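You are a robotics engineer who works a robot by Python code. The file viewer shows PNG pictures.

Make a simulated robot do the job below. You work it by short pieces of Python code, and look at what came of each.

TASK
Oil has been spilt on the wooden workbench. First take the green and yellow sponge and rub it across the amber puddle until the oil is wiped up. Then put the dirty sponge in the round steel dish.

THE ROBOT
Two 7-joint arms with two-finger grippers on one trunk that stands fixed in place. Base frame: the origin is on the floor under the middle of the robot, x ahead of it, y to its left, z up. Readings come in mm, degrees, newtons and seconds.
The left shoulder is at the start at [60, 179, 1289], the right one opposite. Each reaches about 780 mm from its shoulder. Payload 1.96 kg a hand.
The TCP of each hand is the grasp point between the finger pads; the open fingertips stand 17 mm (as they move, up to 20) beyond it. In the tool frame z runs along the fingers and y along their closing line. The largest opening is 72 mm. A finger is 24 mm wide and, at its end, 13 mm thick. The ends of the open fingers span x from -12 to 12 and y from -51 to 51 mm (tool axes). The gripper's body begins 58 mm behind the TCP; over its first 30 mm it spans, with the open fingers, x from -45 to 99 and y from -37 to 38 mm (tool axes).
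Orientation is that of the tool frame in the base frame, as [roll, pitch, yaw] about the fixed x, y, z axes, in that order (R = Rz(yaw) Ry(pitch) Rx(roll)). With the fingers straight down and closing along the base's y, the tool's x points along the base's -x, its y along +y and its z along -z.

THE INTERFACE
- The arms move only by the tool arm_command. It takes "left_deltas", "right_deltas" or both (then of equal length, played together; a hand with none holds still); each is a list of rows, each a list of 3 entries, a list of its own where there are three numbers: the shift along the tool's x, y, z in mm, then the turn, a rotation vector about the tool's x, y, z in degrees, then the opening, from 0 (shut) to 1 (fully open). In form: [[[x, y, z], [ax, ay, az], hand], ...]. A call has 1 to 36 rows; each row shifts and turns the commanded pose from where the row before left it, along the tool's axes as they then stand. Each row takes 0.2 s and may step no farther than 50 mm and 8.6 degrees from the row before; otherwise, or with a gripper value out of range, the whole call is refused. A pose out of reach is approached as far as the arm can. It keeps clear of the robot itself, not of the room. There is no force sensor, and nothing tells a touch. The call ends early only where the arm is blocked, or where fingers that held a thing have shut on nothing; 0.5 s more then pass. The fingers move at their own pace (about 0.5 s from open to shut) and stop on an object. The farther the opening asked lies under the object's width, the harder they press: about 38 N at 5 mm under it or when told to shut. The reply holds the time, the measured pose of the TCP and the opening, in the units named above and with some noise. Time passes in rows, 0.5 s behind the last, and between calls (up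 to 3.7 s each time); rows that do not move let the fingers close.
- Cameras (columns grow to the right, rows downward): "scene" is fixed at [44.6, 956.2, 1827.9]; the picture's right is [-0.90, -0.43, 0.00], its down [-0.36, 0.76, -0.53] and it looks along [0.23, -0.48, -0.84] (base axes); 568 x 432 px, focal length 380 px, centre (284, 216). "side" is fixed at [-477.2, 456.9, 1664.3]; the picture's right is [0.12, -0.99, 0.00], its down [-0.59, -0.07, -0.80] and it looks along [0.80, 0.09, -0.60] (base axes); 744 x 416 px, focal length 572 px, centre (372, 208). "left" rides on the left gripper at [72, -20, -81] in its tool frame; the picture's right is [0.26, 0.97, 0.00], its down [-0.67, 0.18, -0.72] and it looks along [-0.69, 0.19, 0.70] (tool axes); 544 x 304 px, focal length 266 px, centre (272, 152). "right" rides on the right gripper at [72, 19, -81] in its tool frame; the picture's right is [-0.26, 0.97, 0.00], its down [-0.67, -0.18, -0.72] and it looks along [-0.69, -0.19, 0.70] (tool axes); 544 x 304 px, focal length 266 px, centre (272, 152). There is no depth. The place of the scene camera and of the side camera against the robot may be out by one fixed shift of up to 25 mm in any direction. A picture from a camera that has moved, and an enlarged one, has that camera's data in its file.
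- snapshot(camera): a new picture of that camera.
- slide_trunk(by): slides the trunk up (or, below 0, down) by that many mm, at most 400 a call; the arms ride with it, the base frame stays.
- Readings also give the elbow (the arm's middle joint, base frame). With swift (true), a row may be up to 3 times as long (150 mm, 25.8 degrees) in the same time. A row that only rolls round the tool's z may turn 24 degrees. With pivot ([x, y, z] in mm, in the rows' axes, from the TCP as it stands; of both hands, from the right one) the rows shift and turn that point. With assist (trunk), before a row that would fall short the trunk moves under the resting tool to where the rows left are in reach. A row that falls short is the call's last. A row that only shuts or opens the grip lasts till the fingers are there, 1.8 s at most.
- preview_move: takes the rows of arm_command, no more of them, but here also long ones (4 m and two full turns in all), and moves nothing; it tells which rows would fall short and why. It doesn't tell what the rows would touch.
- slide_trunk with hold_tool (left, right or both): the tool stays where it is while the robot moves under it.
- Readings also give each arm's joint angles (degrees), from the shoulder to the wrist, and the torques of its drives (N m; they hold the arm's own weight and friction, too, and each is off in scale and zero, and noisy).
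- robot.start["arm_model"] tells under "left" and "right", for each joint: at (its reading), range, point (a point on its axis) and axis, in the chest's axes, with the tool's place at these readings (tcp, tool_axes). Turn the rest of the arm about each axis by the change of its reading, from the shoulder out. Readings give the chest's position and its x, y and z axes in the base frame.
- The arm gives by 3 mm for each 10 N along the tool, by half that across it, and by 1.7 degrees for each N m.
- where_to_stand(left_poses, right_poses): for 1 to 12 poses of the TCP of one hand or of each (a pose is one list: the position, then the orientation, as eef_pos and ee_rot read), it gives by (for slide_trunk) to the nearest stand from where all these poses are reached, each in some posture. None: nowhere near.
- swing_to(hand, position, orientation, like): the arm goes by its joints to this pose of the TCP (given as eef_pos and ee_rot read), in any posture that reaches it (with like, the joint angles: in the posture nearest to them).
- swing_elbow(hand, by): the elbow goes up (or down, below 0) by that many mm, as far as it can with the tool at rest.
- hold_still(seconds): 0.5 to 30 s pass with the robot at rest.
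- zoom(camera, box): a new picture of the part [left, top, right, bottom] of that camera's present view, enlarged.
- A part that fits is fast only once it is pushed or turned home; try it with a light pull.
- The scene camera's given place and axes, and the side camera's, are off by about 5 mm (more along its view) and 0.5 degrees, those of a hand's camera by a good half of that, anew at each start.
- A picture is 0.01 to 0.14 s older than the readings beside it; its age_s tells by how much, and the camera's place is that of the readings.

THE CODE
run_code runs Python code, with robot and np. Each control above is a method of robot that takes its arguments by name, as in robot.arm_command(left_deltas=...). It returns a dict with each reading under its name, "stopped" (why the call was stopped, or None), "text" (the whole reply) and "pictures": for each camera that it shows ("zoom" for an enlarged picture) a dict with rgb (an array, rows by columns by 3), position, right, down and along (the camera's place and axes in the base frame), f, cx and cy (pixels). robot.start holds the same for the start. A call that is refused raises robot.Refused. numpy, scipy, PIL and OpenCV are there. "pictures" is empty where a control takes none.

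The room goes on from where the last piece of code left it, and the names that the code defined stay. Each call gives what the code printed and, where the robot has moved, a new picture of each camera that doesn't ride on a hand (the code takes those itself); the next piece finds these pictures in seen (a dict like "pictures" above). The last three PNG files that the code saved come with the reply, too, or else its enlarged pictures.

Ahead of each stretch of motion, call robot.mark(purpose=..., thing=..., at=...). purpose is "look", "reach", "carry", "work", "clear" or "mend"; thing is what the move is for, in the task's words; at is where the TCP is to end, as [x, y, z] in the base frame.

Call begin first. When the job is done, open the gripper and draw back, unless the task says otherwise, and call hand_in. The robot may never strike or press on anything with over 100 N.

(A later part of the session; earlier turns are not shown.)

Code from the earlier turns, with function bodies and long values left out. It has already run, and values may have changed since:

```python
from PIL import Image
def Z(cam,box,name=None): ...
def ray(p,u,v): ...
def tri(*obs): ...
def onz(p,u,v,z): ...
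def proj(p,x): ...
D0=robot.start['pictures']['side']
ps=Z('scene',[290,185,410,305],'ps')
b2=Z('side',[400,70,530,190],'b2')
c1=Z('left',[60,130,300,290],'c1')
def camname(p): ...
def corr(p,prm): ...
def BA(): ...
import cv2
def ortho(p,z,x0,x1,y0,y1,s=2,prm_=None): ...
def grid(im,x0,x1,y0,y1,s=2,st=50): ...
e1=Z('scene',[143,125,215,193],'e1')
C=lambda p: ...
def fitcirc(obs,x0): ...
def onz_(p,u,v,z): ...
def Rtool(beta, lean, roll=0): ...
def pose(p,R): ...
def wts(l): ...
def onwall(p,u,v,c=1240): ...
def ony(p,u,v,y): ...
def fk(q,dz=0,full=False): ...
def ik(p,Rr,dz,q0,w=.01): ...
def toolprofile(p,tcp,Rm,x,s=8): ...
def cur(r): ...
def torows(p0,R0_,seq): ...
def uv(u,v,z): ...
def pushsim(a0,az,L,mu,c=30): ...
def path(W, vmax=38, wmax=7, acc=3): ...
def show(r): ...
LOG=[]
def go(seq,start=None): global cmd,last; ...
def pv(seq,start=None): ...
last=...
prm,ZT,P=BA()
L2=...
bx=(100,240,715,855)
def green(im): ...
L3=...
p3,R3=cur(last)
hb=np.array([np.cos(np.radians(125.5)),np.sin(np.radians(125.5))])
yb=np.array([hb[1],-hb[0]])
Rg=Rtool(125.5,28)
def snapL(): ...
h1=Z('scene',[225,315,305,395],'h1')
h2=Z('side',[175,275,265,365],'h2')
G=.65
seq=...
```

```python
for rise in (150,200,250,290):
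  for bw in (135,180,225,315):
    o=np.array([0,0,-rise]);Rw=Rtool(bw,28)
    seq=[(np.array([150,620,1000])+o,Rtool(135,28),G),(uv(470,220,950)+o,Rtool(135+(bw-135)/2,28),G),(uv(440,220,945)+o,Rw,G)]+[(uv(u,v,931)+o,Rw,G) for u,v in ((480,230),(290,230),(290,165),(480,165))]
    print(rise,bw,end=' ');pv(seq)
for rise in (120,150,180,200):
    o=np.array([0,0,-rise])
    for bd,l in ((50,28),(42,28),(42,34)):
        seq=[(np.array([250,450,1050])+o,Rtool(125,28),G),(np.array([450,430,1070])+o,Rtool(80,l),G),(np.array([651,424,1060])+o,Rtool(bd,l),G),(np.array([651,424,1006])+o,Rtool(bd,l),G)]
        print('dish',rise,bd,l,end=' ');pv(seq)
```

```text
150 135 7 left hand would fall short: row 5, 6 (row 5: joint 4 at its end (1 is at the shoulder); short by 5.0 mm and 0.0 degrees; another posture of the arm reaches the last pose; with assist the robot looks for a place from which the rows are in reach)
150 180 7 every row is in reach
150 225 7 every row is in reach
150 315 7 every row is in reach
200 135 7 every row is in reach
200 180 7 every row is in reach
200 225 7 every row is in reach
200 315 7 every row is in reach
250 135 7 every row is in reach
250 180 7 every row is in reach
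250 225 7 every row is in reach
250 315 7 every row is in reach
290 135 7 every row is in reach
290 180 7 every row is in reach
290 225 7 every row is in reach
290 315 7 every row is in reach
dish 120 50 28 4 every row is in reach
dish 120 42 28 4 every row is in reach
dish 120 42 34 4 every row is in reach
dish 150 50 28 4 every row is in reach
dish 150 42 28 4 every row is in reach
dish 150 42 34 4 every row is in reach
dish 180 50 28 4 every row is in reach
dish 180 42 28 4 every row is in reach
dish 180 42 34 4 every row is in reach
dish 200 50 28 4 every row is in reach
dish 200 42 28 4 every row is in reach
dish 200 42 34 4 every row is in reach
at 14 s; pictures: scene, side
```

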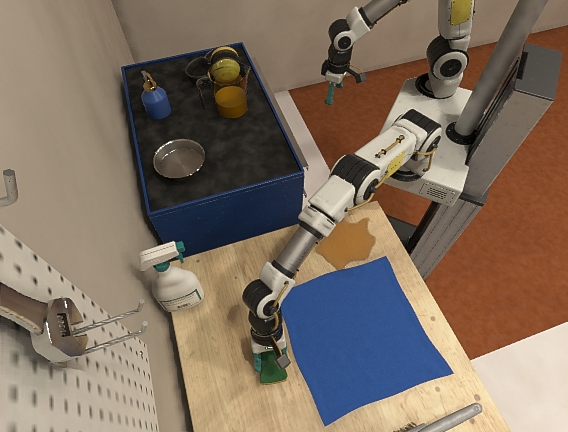

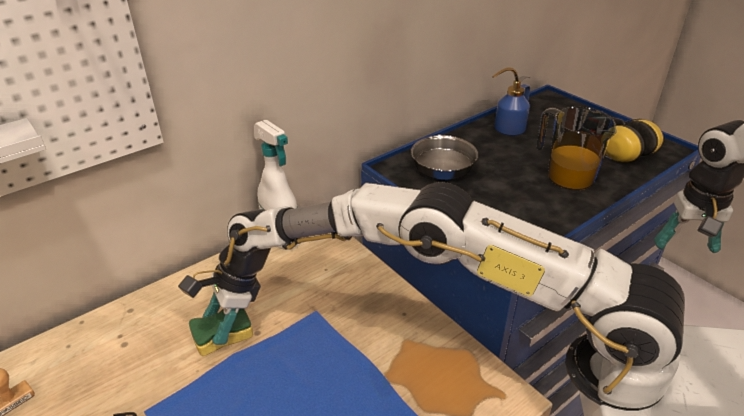

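```python
rise=200;o=np.array([0,0,-rise]);Rw=Rtool(135,28)
seq=[(np.array([150,560,1050])+o,Rtool(131,28),G),(uv(290,176,960)+o,Rw,G)]+[(uv(u,v,931)+o,Rw,G) for u,v in ((285,176),(500,176),(500,234),(285,234),(285,176),(500,176))]+[(np.array([300,470,1050])+o,Rtool(120,28),G),(np.array([450,430,1070])+o,Rtool(80,28),G),(np.array([651,424,1060])+o,Rtool(48,28),G),(np.array([651,424,1006])+o,Rtool(48,28),G)]
if pv(seq):
    robot.mark(purpose='carry',thing='green and yellow sponge',at=[float(v) for v in uv(288,176,932).round()])
    last=robot.slide_trunk(by=200);LOG.append(last);show(last)
    L5=snapL()
    c=proj(C(D0),cur(last)[0]);h2=Z('side',[int(c[0]-50),int(c[1]-45),int(c[0]+50),int(c[1]+45)],'h2')
    ps1=Z('scene',[290,185,410,305],'ps')
```

```text
12 every row is in reach
t 16.7 stop None pos [ 164.6  793.6 1133.2] beta 125.6 lean 27.7 roll -0.3 gap 45.3 
 q [71.1, 69.4, -6.9, 45.8, -20.5, 49.6, -115.7] 
 tau [0.45, -18.33, -1.23, -5.94, -0.48, -0.35, 0.07] chest [1.9, 2.4, 1338.6]
h2 (416, 744, 3) 2641.5 1204.0 87.8
ps (432, 568, 3) 1369.7 46.4 111.6
at 17 s; pictures: scene, side, left.png, h2.png, ps.png
```

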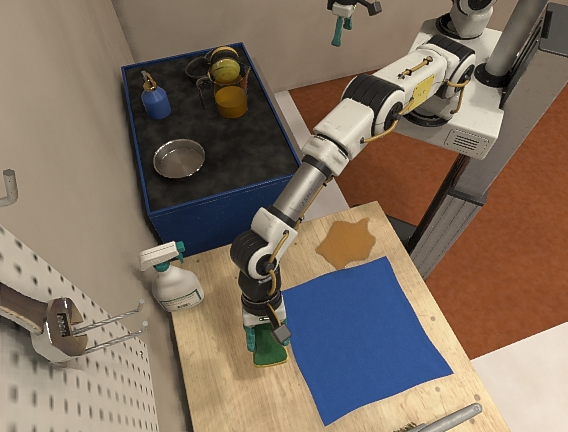

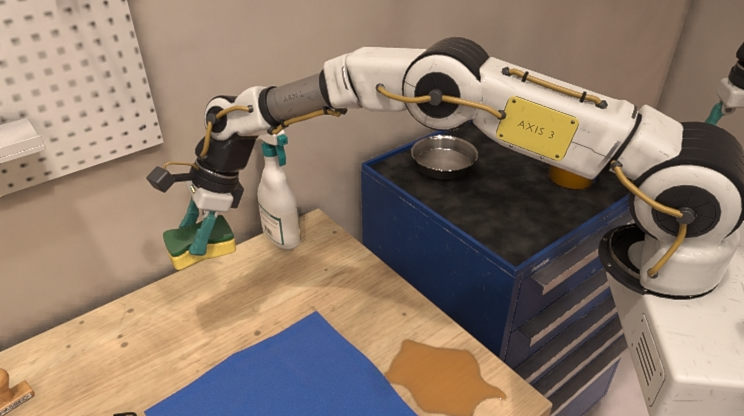

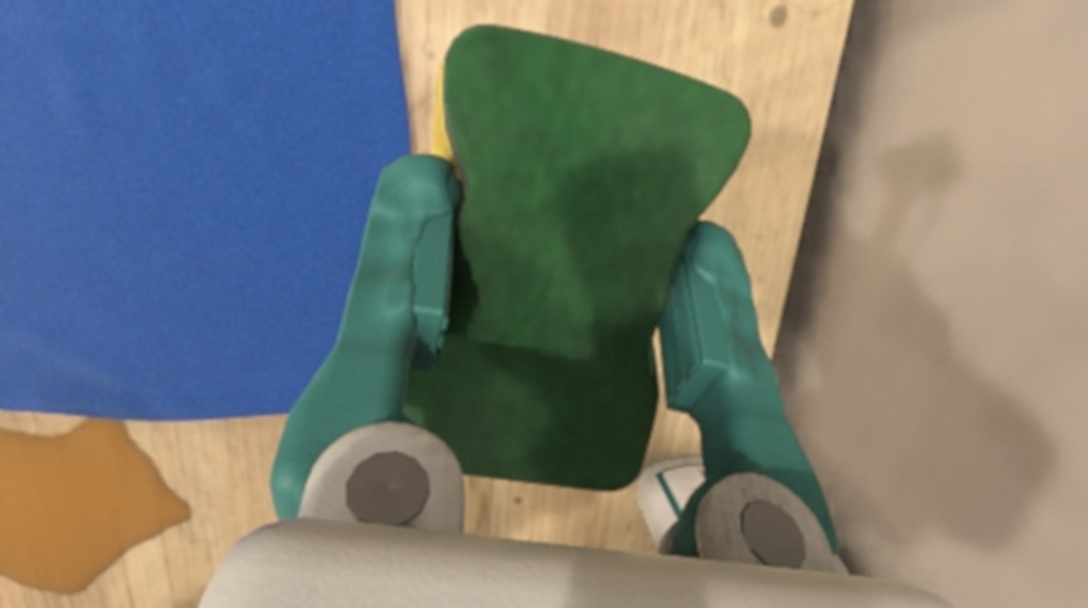

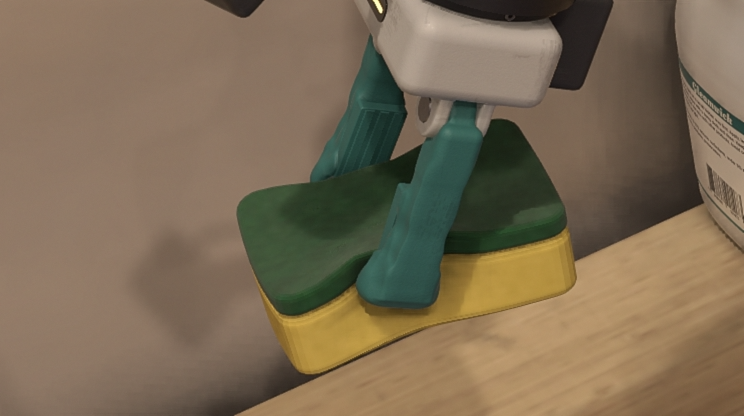

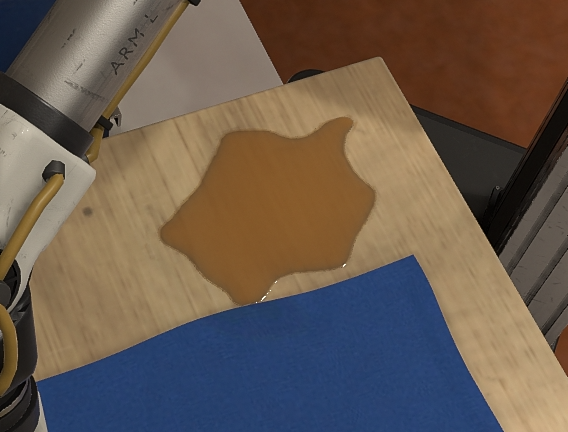

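```python
p5,R5=cur(last)
seq=path([[*p5,125.6,27.7,G],[125,560,1040,131,28,G],[*uv(300,185,965),135,28,G],[*uv(281,174,942),135,28,G]],vmax=42,acc=4)+[(uv(280,174,935),Rw,G),(uv(280,174,931),Rw,G)]
if pv(seq):
    robot.mark(purpose='carry',thing='green and yellow sponge',at=[float(v) for v in uv(280,174,931).round()])
    go(seq)
    L6=snapL();ps2=Z('scene',[290,185,410,305],'ps');pd2=Z('side',[420,326,580,416],'pd')
```

```text
18 every row is in reach
t 20.8 stop None pos [ 73.4 318.8 931.7] beta 134.8 lean 28.2 roll 0.2 gap 45.6 
 q [0.1, 83.9, -17.3, 140.7, 9.3, -26.1, -57.8] 
 tau [0.67, -6.98, -1.49, 2.77, -0.15, -0.01, 0.1] chest [0.5, 0.4, 1339.4]
ps (432, 568, 3) 1369.7 46.4 111.6
pd (416, 744, 3) 2641.5 -219.6 -545.4
at 21 s; pictures: scene, side, left.png, ps.png, pd.png
```

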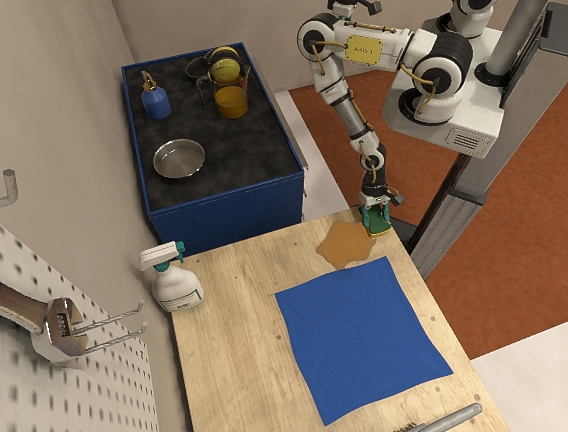

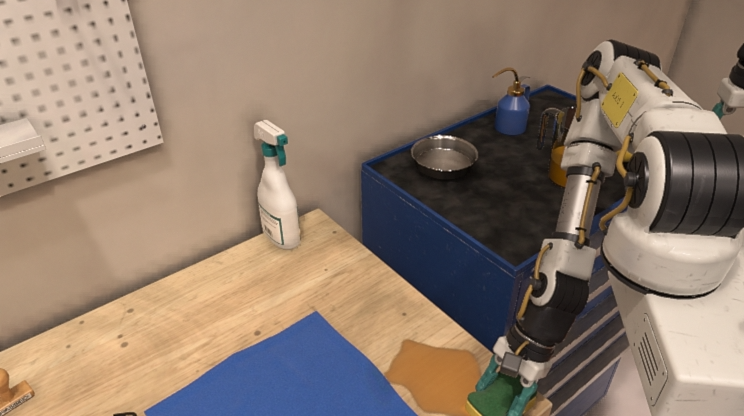

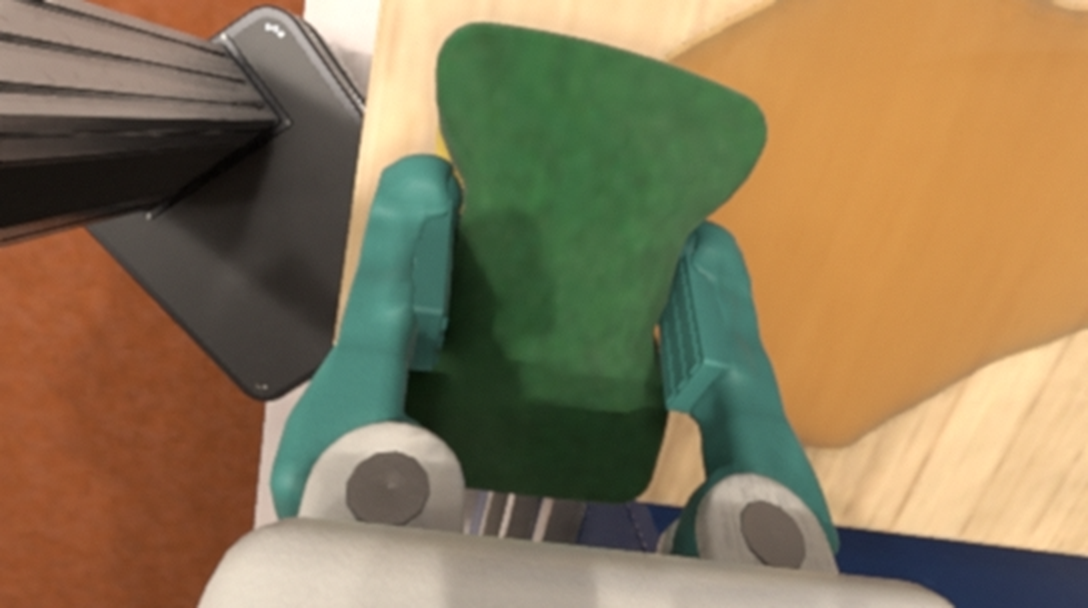

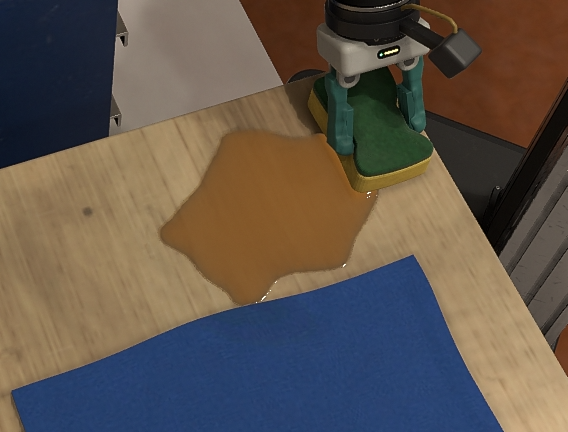

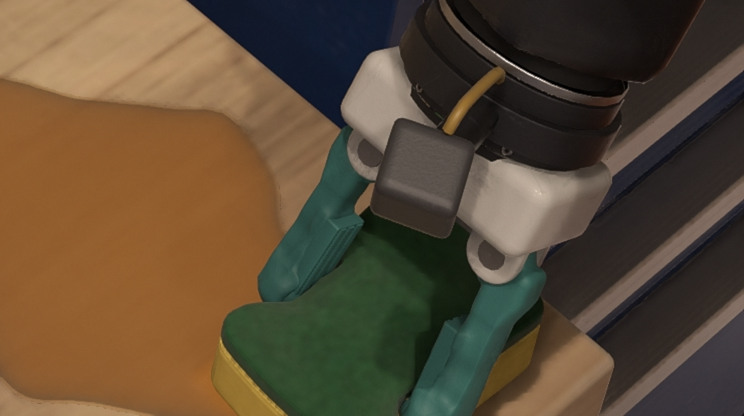

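```python
def touv(p): return np.array([(p[0]+p[1])/2**.5,(p[1]-p[0])/2**.5,p[2]])
def orthouv(p,u0=220,u1=580,v0=90,v1=320,s=2.5,z=None):
    q=C(p);U,V=np.meshgrid(np.arange(u0,u1,1/s),np.arange(v1,v0,-1/s))
    d=np.stack([(U-V)/2**.5,(U+V)/2**.5,np.full_like(U,ZT if z is None else z)],-1)-q['position']
    w=d@q['along'];u=q['cx']+q['f']*(d@q['right'])/w;v=q['cy']+q['f']*(d@q['down'])/w
    im=cv2.remap(np.ascontiguousarray(p['rgb']),(u-.5).astype('f4'),(v-.5).astype('f4'),cv2.INTER_CUBIC)
    for a in range(250,u1,50):
        cv2.putText(im,str(a),(int((a-u0)*s)-12,12),0,.4,(255,0,0),1)
        for b in range(100,v1,50):
            cv2.drawMarker(im,(int((a-u0)*s),int((v1-b)*s)),(255,255,255),0,6);cv2.putText(im,str(b),(0,int((v1-b)*s)+4),0,.4,(255,0,0),1)
    return im
def look():
    global psN,pdN,LN
    LN=snapL();psN=Z('scene',[270,185,410,295],'ps');pdN=Z('side',[330,290,570,416])
    Image.fromarray(np.vstack([orthouv(psN),orthouv(pdN)])).save('o1.png')
p6,R6=cur(last)
seq=path([[*p6,135,28,G],[*uv(300,172,931),135,28,G],[*uv(385,172,931),135,28,G]],vmax=8,acc=2)
robot.mark(purpose='work',thing='amber puddle',at=[float(v) for v in uv(385,172,931).round()])
go(seq);print(touv(cur(last)[0]));look()
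```

```text
t 24.3 stop None pos [149.3 395.  930.2] beta 135.2 lean 28.1 roll -0.1 gap 45.6 
 q [8.0, 76.4, -25.3, 126.8, -0.3, -7.7, -61.9] 
 tau [-0.09, -10.22, -3.54, -0.19, 0.01, -0.39, 0.07] chest [0.3, 0.1, 1339.4]
[384.878221   173.73613614 930.2       ]
ps (432, 568, 3) 1494.3 64.1 121.7
None (416, 744, 3) 1771.6 130.2 -228.8
at 24 s; pictures: scene, side, left.png, ps.png, o1.png
```

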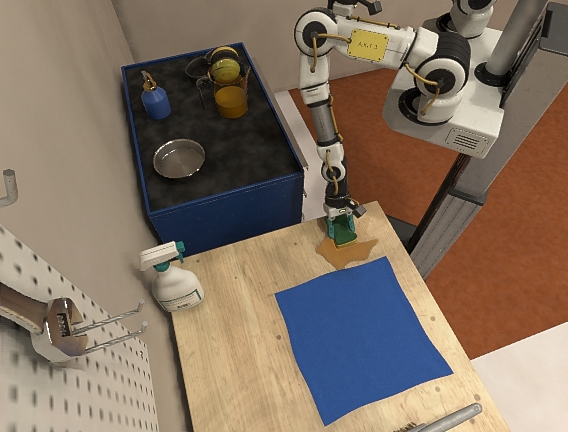

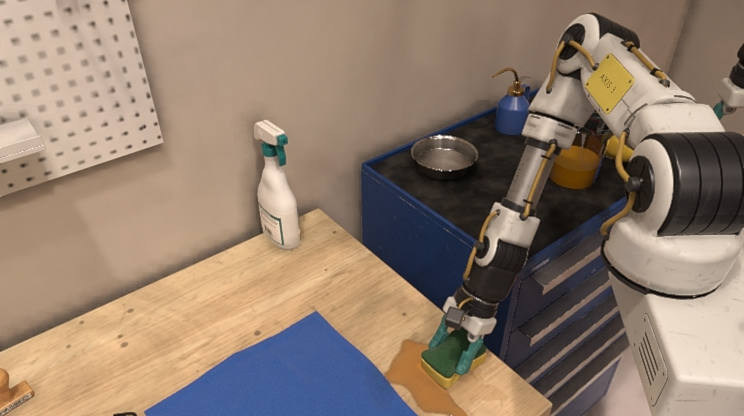

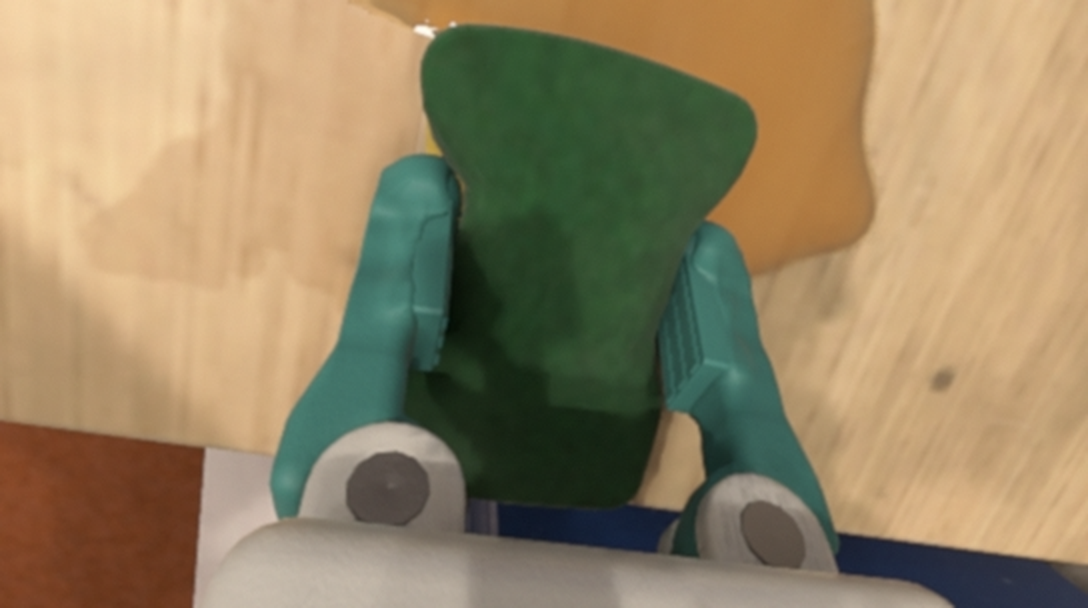

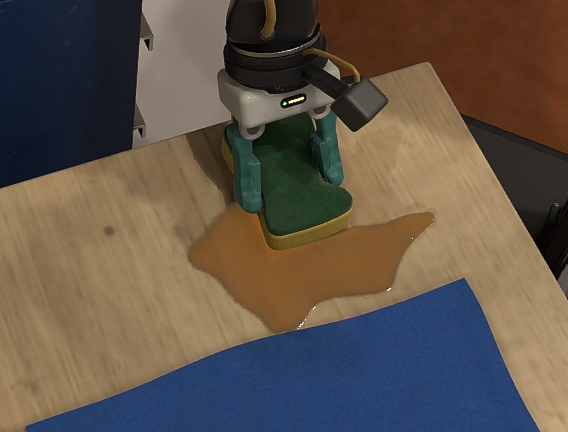

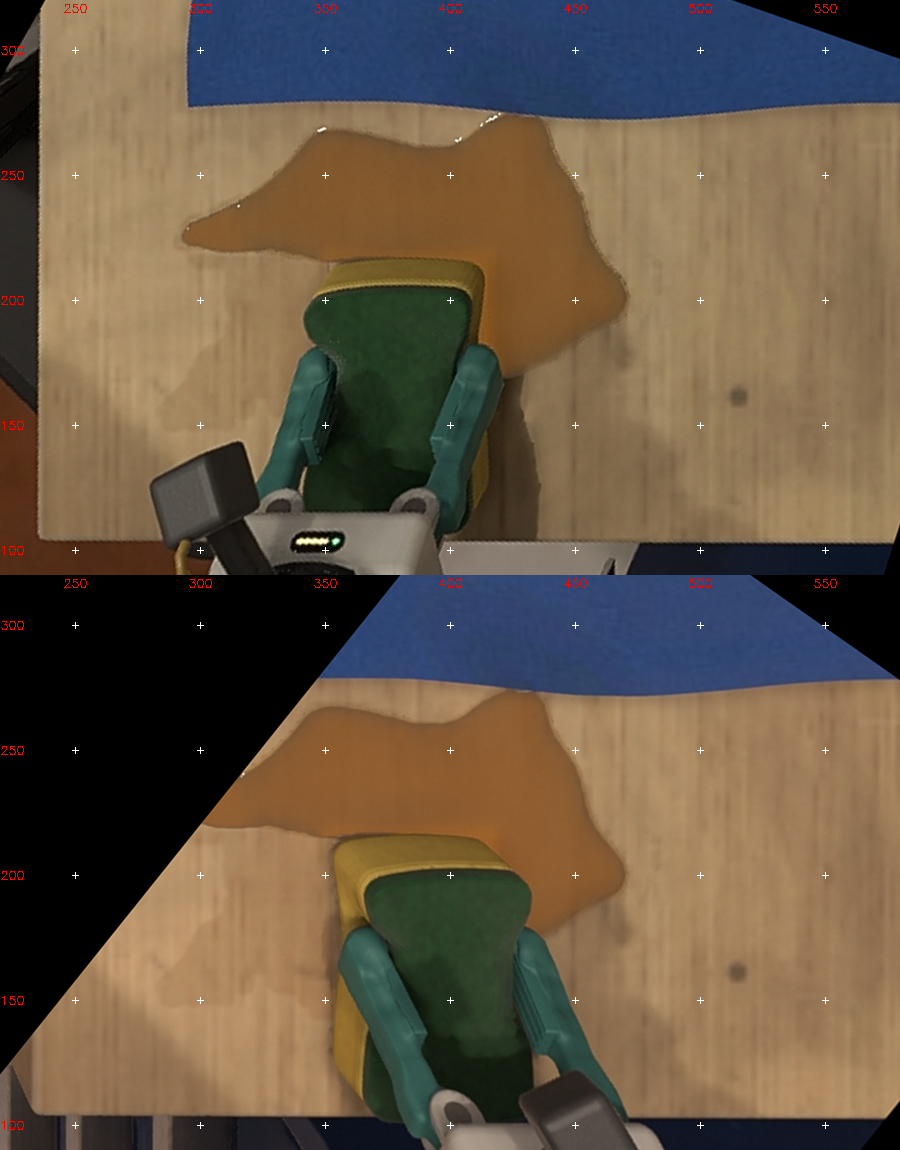

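```python
p7,R7=cur(last);zw=930.5
def lane(l,z=None): return [[*uv(u,v,zw if z is None else z),135,28,G] for u,v in l]
seq=path([[*p7,135,28,G]]+lane([(465,175),(492,190),(494,214),(470,228),(430,231.5),(380,233),(272,233)]),vmax=11.5,acc=2)
if pv(seq):
    robot.mark(purpose='work',thing='amber puddle',at=[float(v) for v in uv(272,233,931).round()])
    go(seq);print(touv(cur(last)[0]));look()
```

```text
33 every row is in reach
t 31.3 stop None pos [ 29.4 359.1 930.6] beta 134.8 lean 28.0 roll 0.1 gap 45.1 
 q [15.7, 88.4, -23.1, 139.5, 3.5, -35.1, -66.9] 
 tau [0.56, -5.52, -1.67, 5.12, -0.09, 0.56, 0.02] chest [0.8, 2.0, 1337.8]
[274.71098449 233.13310576 930.6       ]
ps (432, 568, 3) 1494.3 64.1 121.7
None (416, 744, 3) 1771.6 130.2 -228.8
at 31 s; pictures: scene, side, left.png, ps.png, o1.png
```

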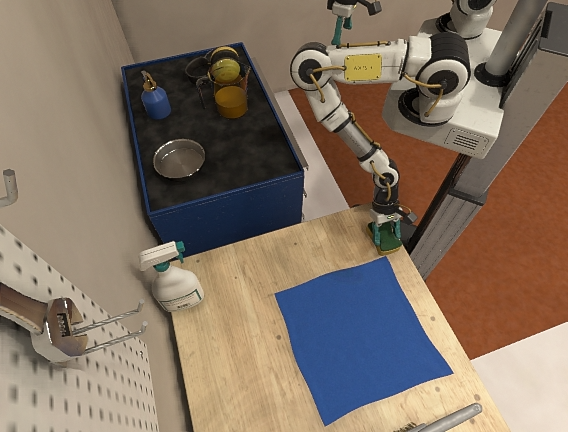

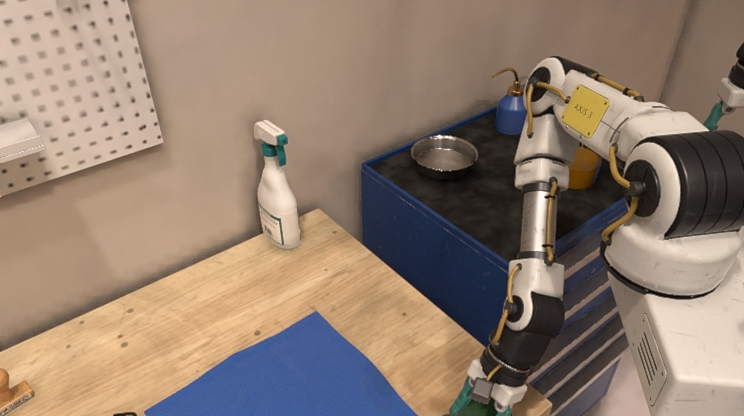

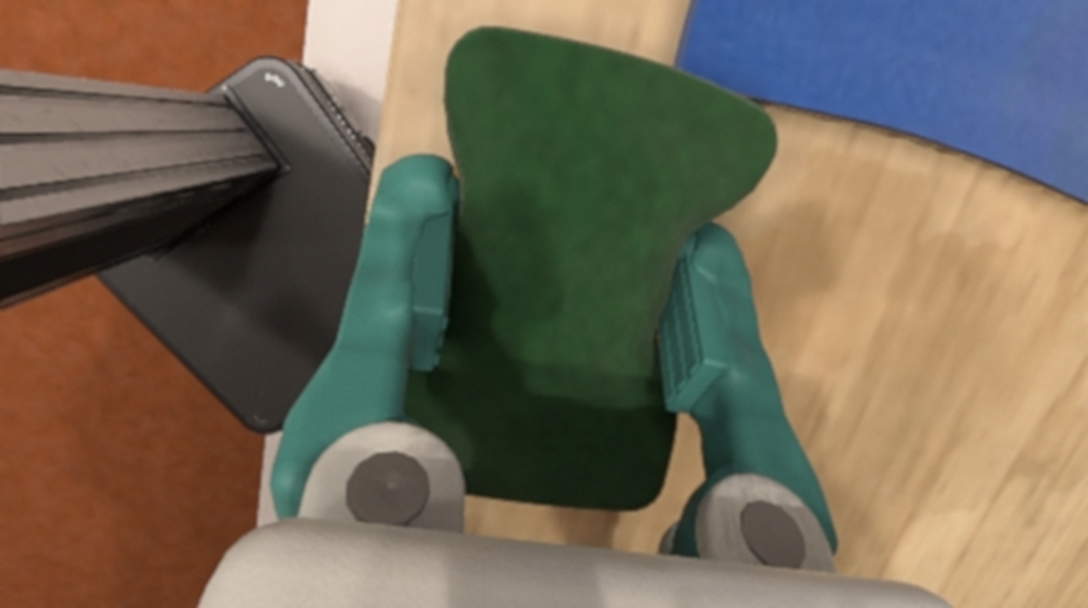

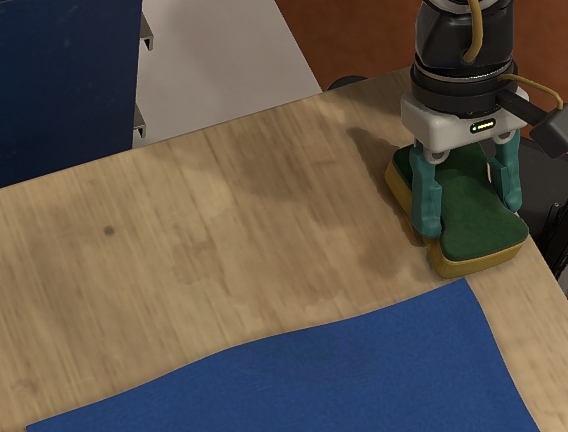

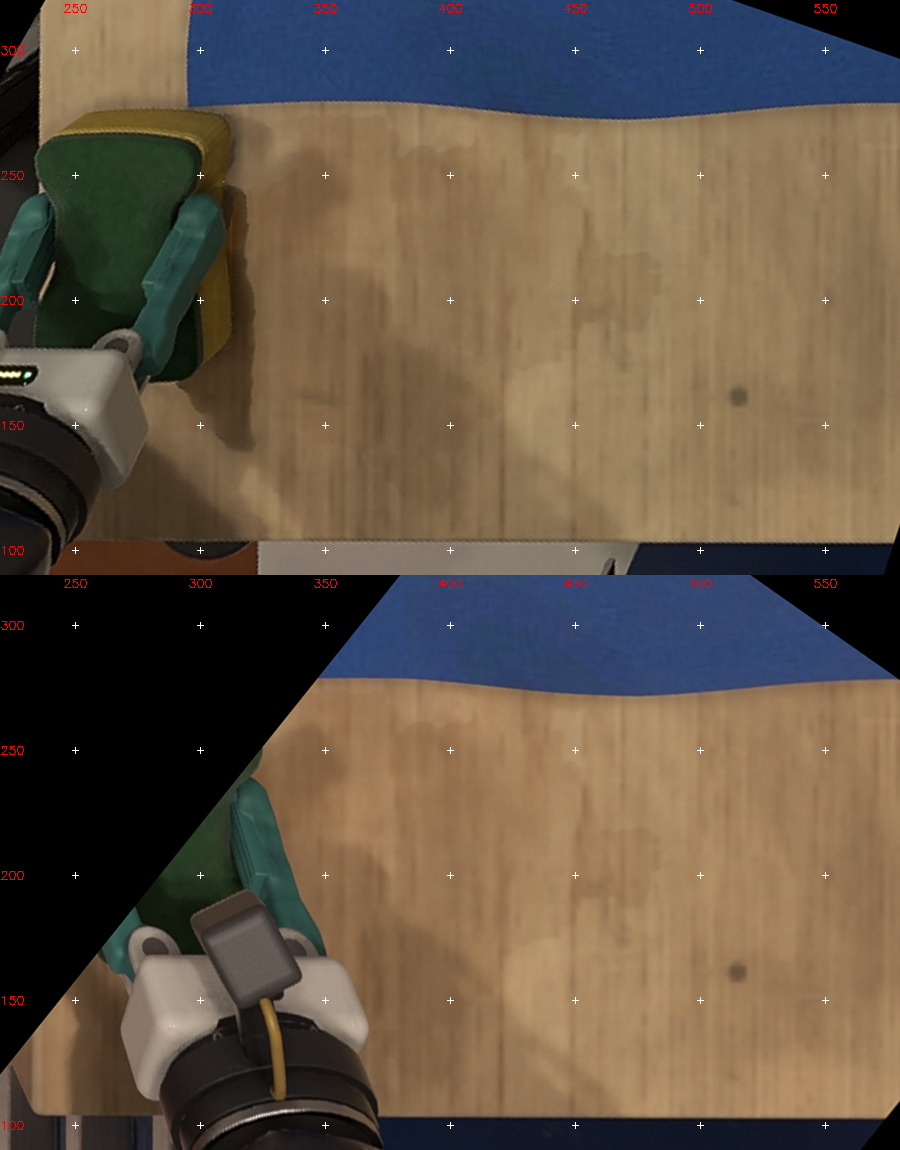

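```python
def avgzoom(cam,box,n=6):
    ps_=[robot.zoom(camera=cam,box=box)['pictures']['zoom'] for i in range(n)]
    p=dict(ps_[0]);p['rgb']=np.mean([q['rgb'].astype('f4') for q in ps_],0).astype('f4');return p
def chroma(p):
    im=cv2.GaussianBlur(p['rgb'],(0,0),1.);r=im[...,2]/(im[...,0]+1)
    c=proj(C(p),uv(520,230,ZT)).astype(int);ref=np.median(r[c[1]-15:c[1]+15,c[0]-15:c[0]+15])
    q=dict(p);q['rgb']=np.repeat(np.clip((r/ref-.75)/.33*255,0,255).astype('u1')[...,None],3,2);return q
A1=avgzoom('scene',[290,190,410,285]);A2=avgzoom('side',[350,310,550,416])
Image.fromarray(np.vstack([orthouv(chroma(A1)),orthouv(chroma(A2))])).save('o1.png')
j1=Z('scene',[340,205,410,270],'j1')
```

```text
j1 (432, 568, 3) 2528.7 -320.8 73.1
at 31 s; pictures: o1.png, j1.png
```

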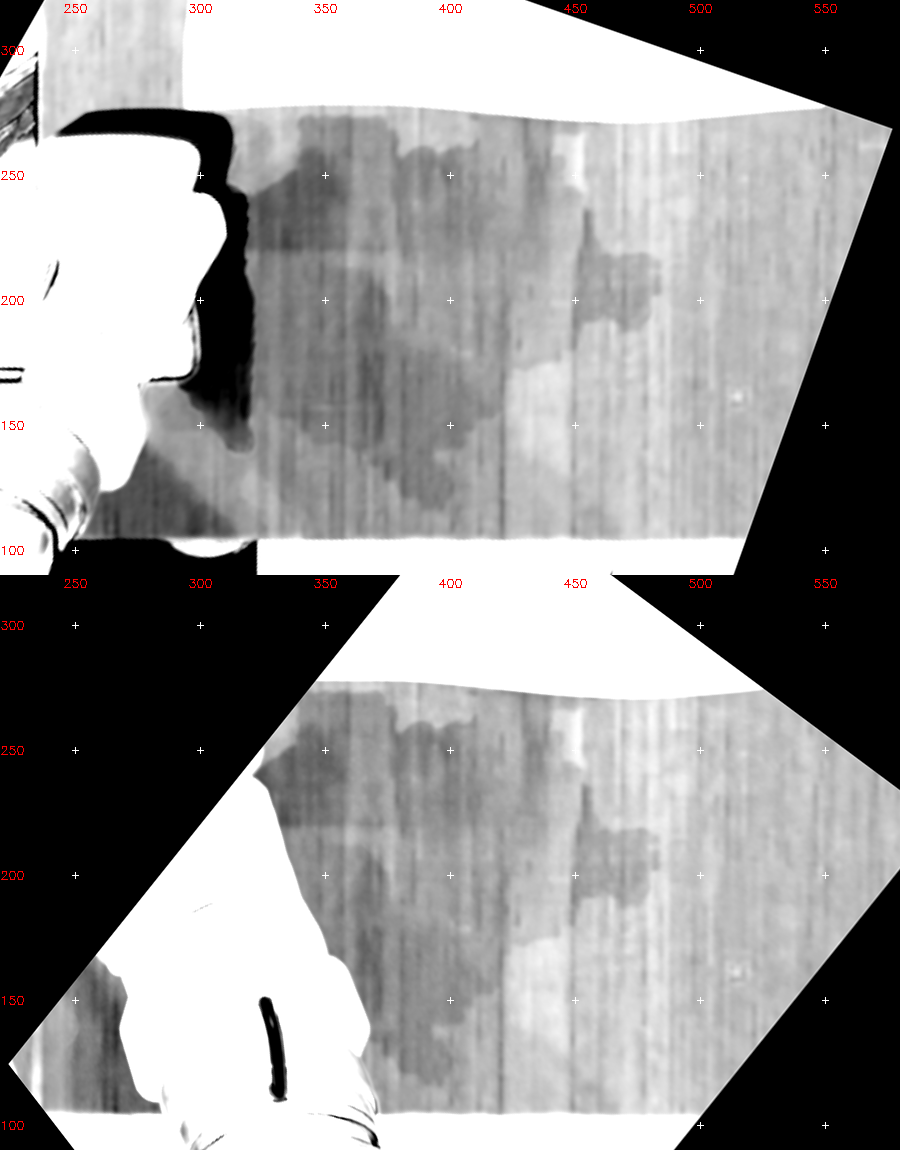

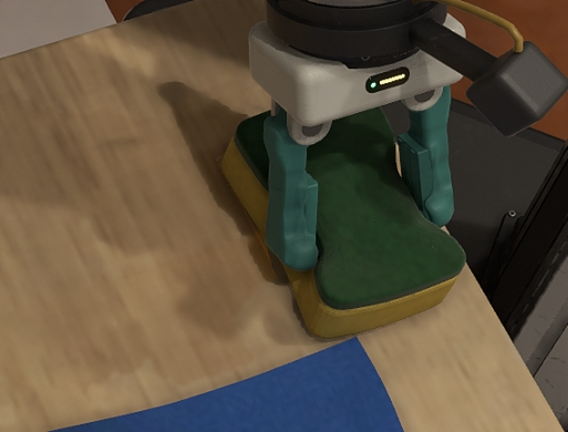

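```python
p8,R8=cur(last);zw=929.3
seq=path([[*p8,135,28,G]]+lane([(295,233),(380,233),(430,231.5),(475,227),(502,212),(506,185)]),vmax=9.5,acc=2)
if pv(seq):
    robot.mark(purpose='work',thing='amber puddle',at=[float(v) for v in uv(506,185,929).round()])
    go(seq);print(touv(cur(last)[0]))
    LN=snapL();psN=Z('scene',[270,185,410,295],'ps')
    B1=avgzoom('scene',[290,190,410,285]);B2=avgzoom('side',[350,310,550,416])
    Image.fromarray(np.vstack([orthouv(chroma(A1)),orthouv(chroma(B1))])).save('o1.png')
```

```text
29 every row is in reach
t 37.6 stop None pos [225.3 488.  929.4] beta 135.4 lean 28.2 roll -0.1 gap 45.4 
 q [19.8, 75.5, -26.5, 104.1, -7.2, 10.6, -66.4] 
 tau [-1.06, -11.54, -1.61, -0.9, 0.05, -0.27, 0.09] chest [1.0, 1.7, 1337.5]
[504.37926702 185.75695142 929.4       ]
ps (432, 568, 3) 1494.3 64.1 121.7
at 38 s; pictures: scene, side, left.png, ps.png, o1.png
```

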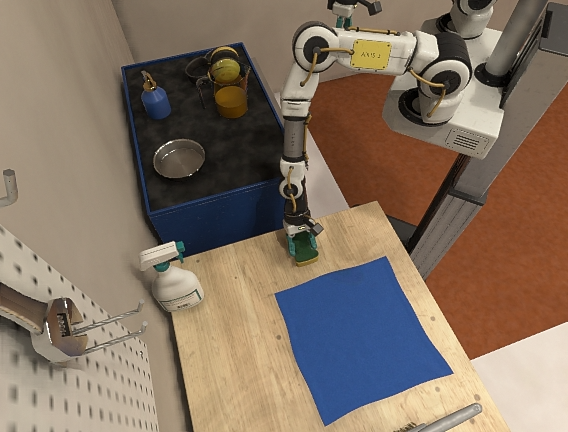

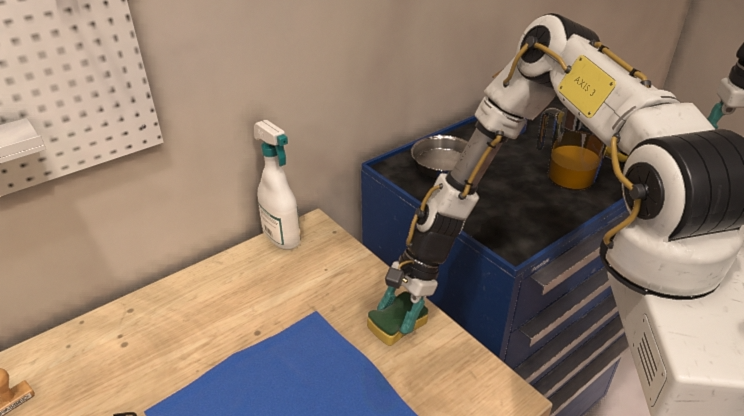

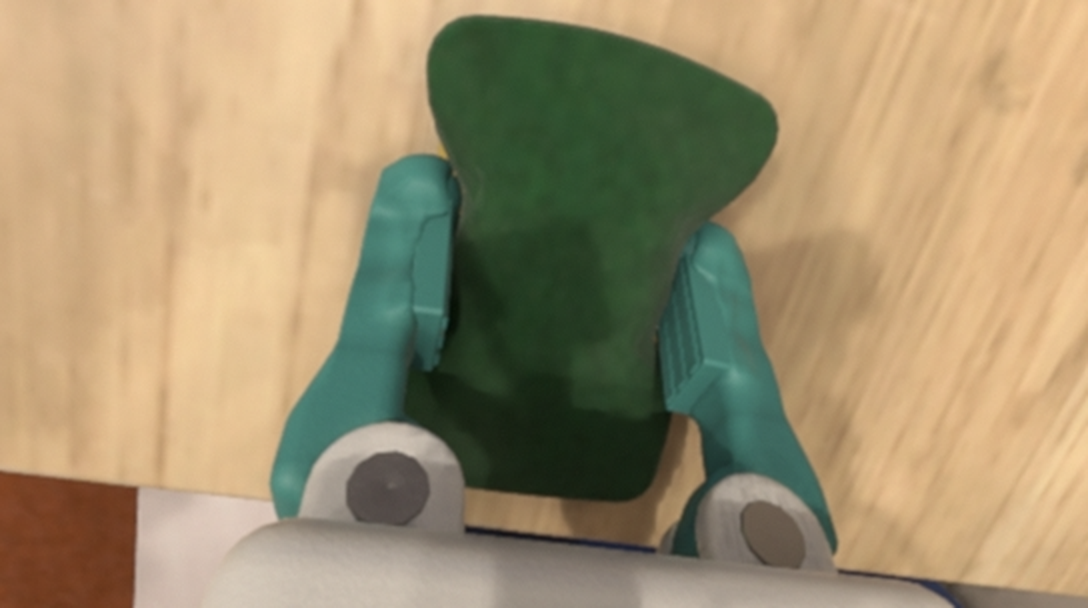

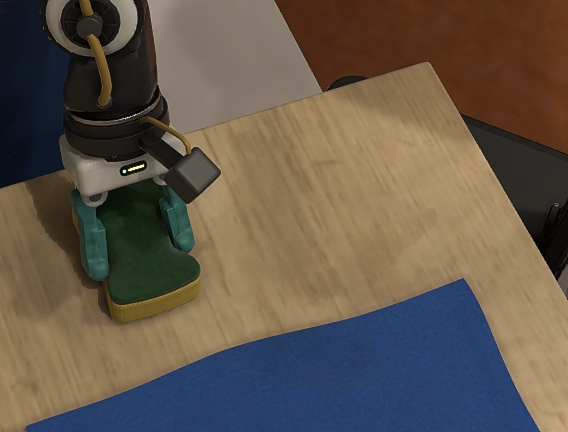

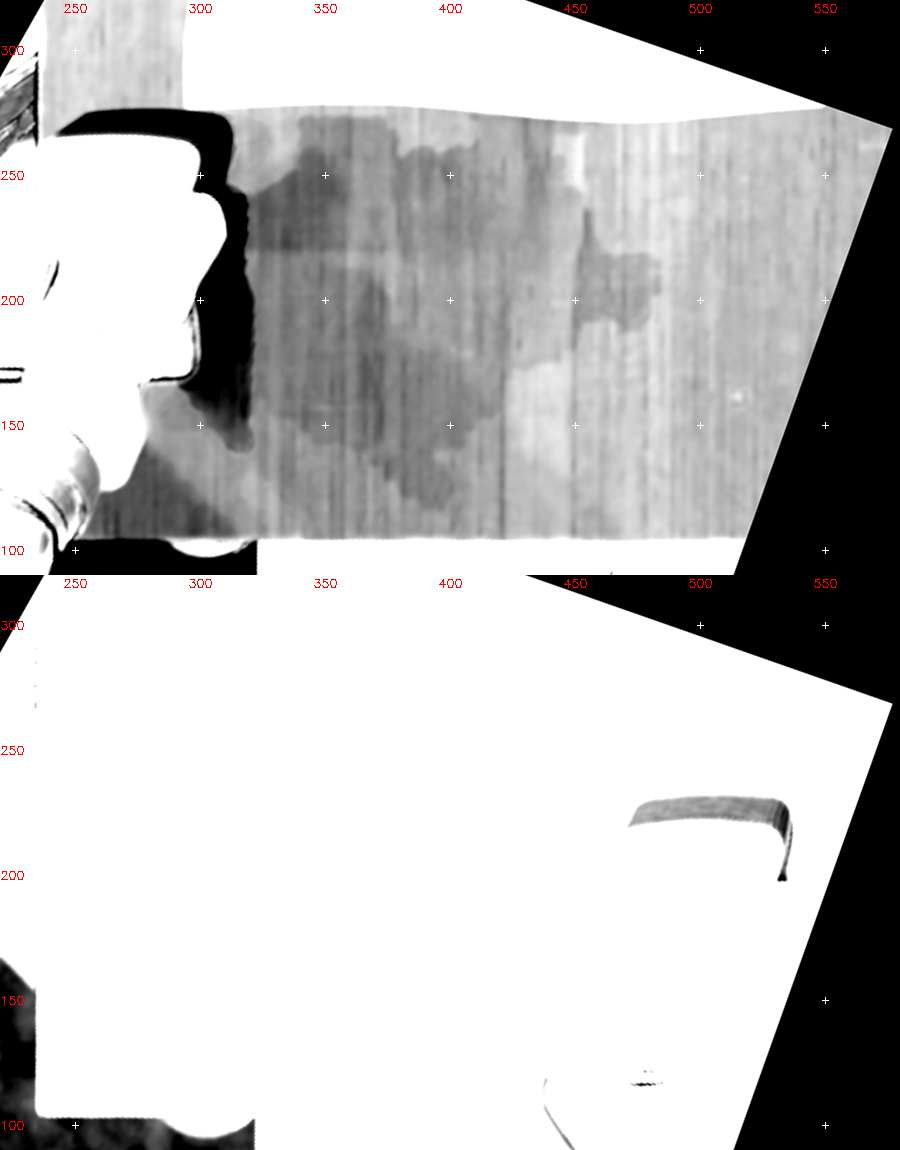

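```python
def chroma(p,ref=(265,300)):
    im=cv2.GaussianBlur(p['rgb'].astype('f4'),(0,0),1.);r=im[...,2]/(im[...,0]+1)
    c=proj(C(p),uv(*ref,ZT)).astype(int);ref=np.median(r[c[1]-12:c[1]+12,c[0]-12:c[0]+12])
    q=dict(p);q['rgb']=np.repeat(np.clip((r/ref-.72)/.33*255,0,255).astype('u1')[...,None],3,2);return q
Image.fromarray(np.vstack([orthouv(chroma(p),s=2) for p in (ps,A1,B1)])).save('o1.png')
```

```text
at 38 s; pictures: o1.png
```

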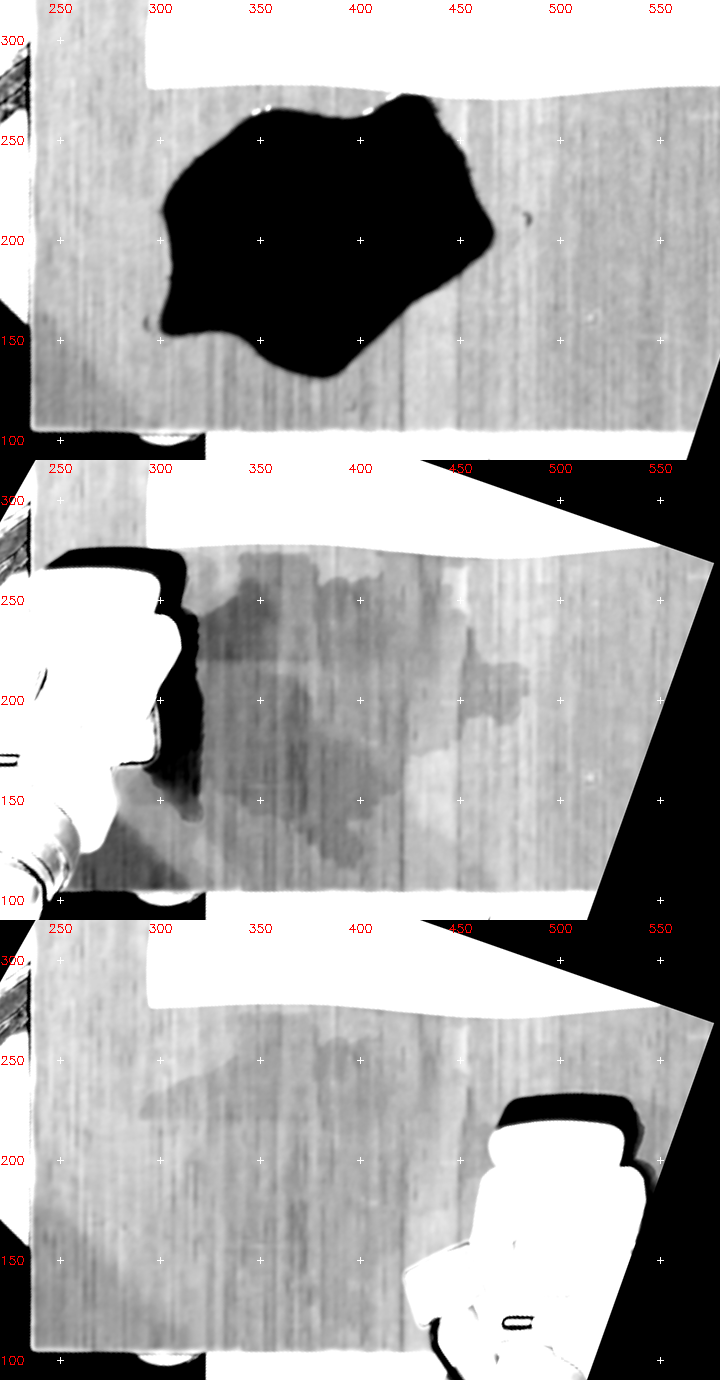

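```python
B3=avgzoom('scene',[312,205,392,277]);B4=avgzoom('side',[395,335,525,416])
im1=orthouv(chroma(B3,(275,215)),260,480,95,290,4);im2=orthouv(chroma(B4,(275,170)),260,480,95,290,4)
Image.fromarray(np.hstack([im1,im2])).save('o1.png')
Image.fromarray(B3['rgb'].astype('u1')).resize((1136,864),Image.LANCZOS).save('j1.png')
Image.fromarray(B4['rgb'].astype('u1')).save('j2.png')
```

```text
at 38 s; pictures: o1.png, j1.png, j2.png
```

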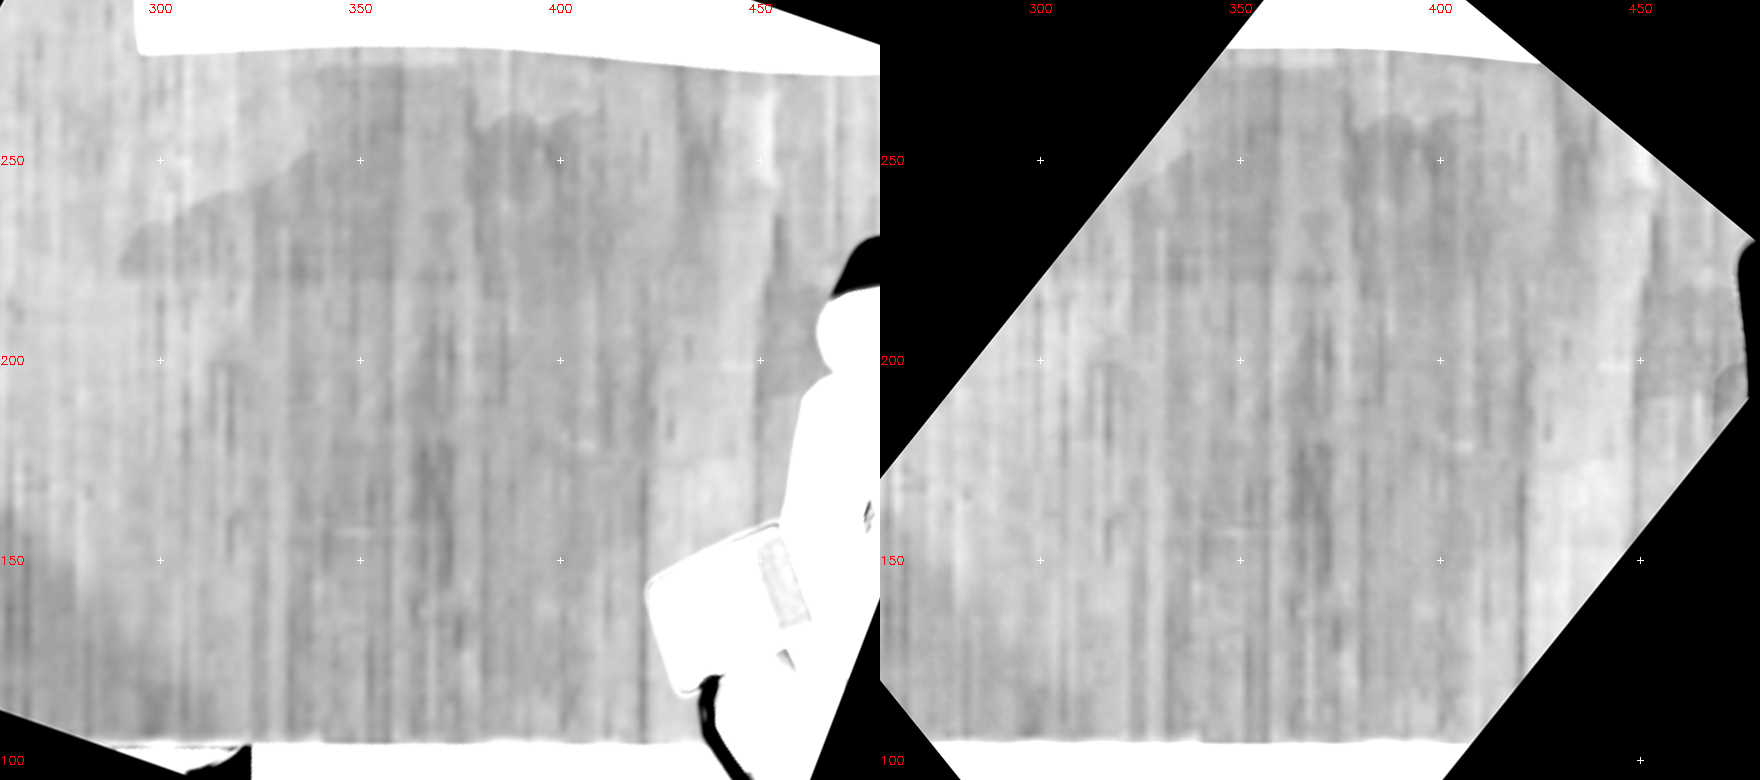

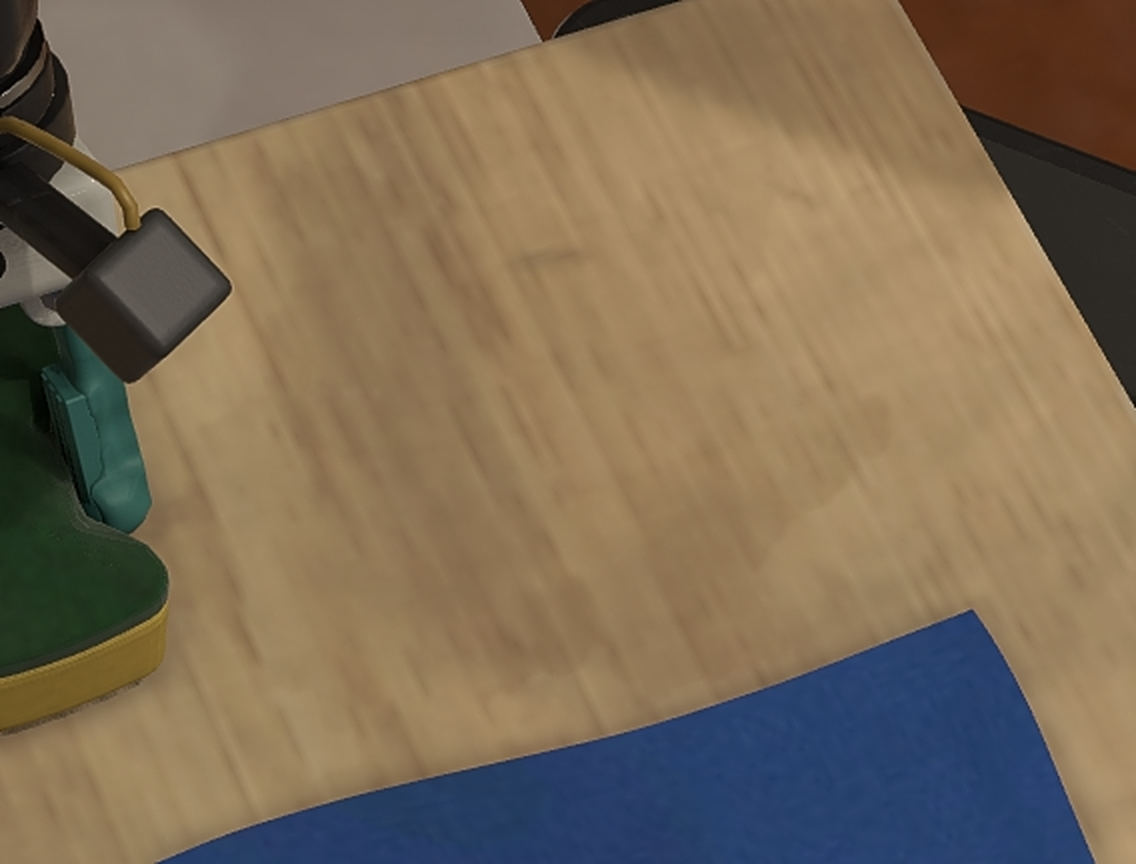

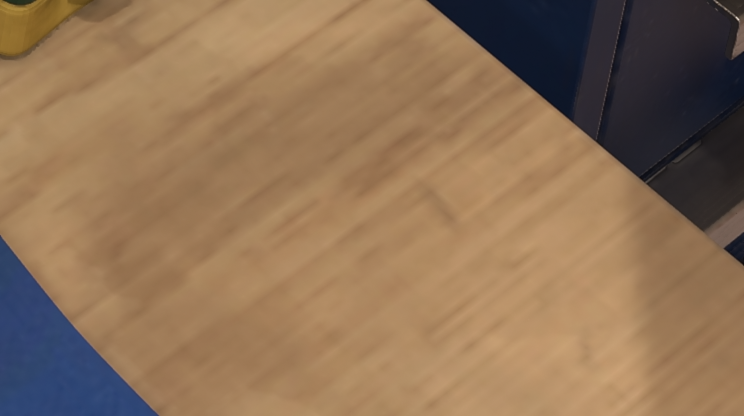

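```python
rim=fitcirc([(e1,[(119,240),(310,88),(450,195),(260,338),(210,111),(380,305),(160,306)]),(b2,[(185,285),(300,228),(418,295),(300,348)]),(c1,[(469,100),(385,149),(375,41)])],[640,400,1000,75])[0];print(rim)
p9,R9=cur(last);bd=48
T=rim[:2]+4.5*np.array([np.cos(np.radians(bd)),np.sin(np.radians(bd))])
seq=path([[*p9,135.4,28,G],[232,488,965,133,28,G],[310,478,1045,118,28,G],[470,448,1078,82,28,G],[620,426,1070,52,28,G],[*T,1045,bd,28,G]],vmax=36,acc=3)+[([*T,z],Rtool(bd,28),G) for z in (1032,1020,1011,1006)]
if pv(seq):
    robot.mark(purpose='carry',thing='dirty sponge to the round steel dish',at=[float(T[0]),float(T[1]),1006])
    go(seq)
    LN=snapL();e2=Z('scene',[140,115,220,195],'e1');e3=Z('side',[395,110,495,190],'e2')
```

```text
[ 647.8  419.1 1006.5   74.3]
21 every row is in reach
t 42.2 stop None pos [ 652.3  421.  1008.8] beta 48.2 lean 28.0 roll 0.4 gap 45.2 
 q [19.9, 91.3, 5.4, 28.0, -28.5, 38.1, -134.0] 
 tau [-0.03, -15.61, 0.45, -5.52, -0.19, -0.21, 0.0] chest [2.2, 1.9, 1339.4]
e1 (432, 568, 3) 2054.6 845.6 545.4
e2 (416, 744, 3) 2971.7 -7.6 509.6
at 42 s; pictures: scene, side, left.png, e1.png, e2.png
```

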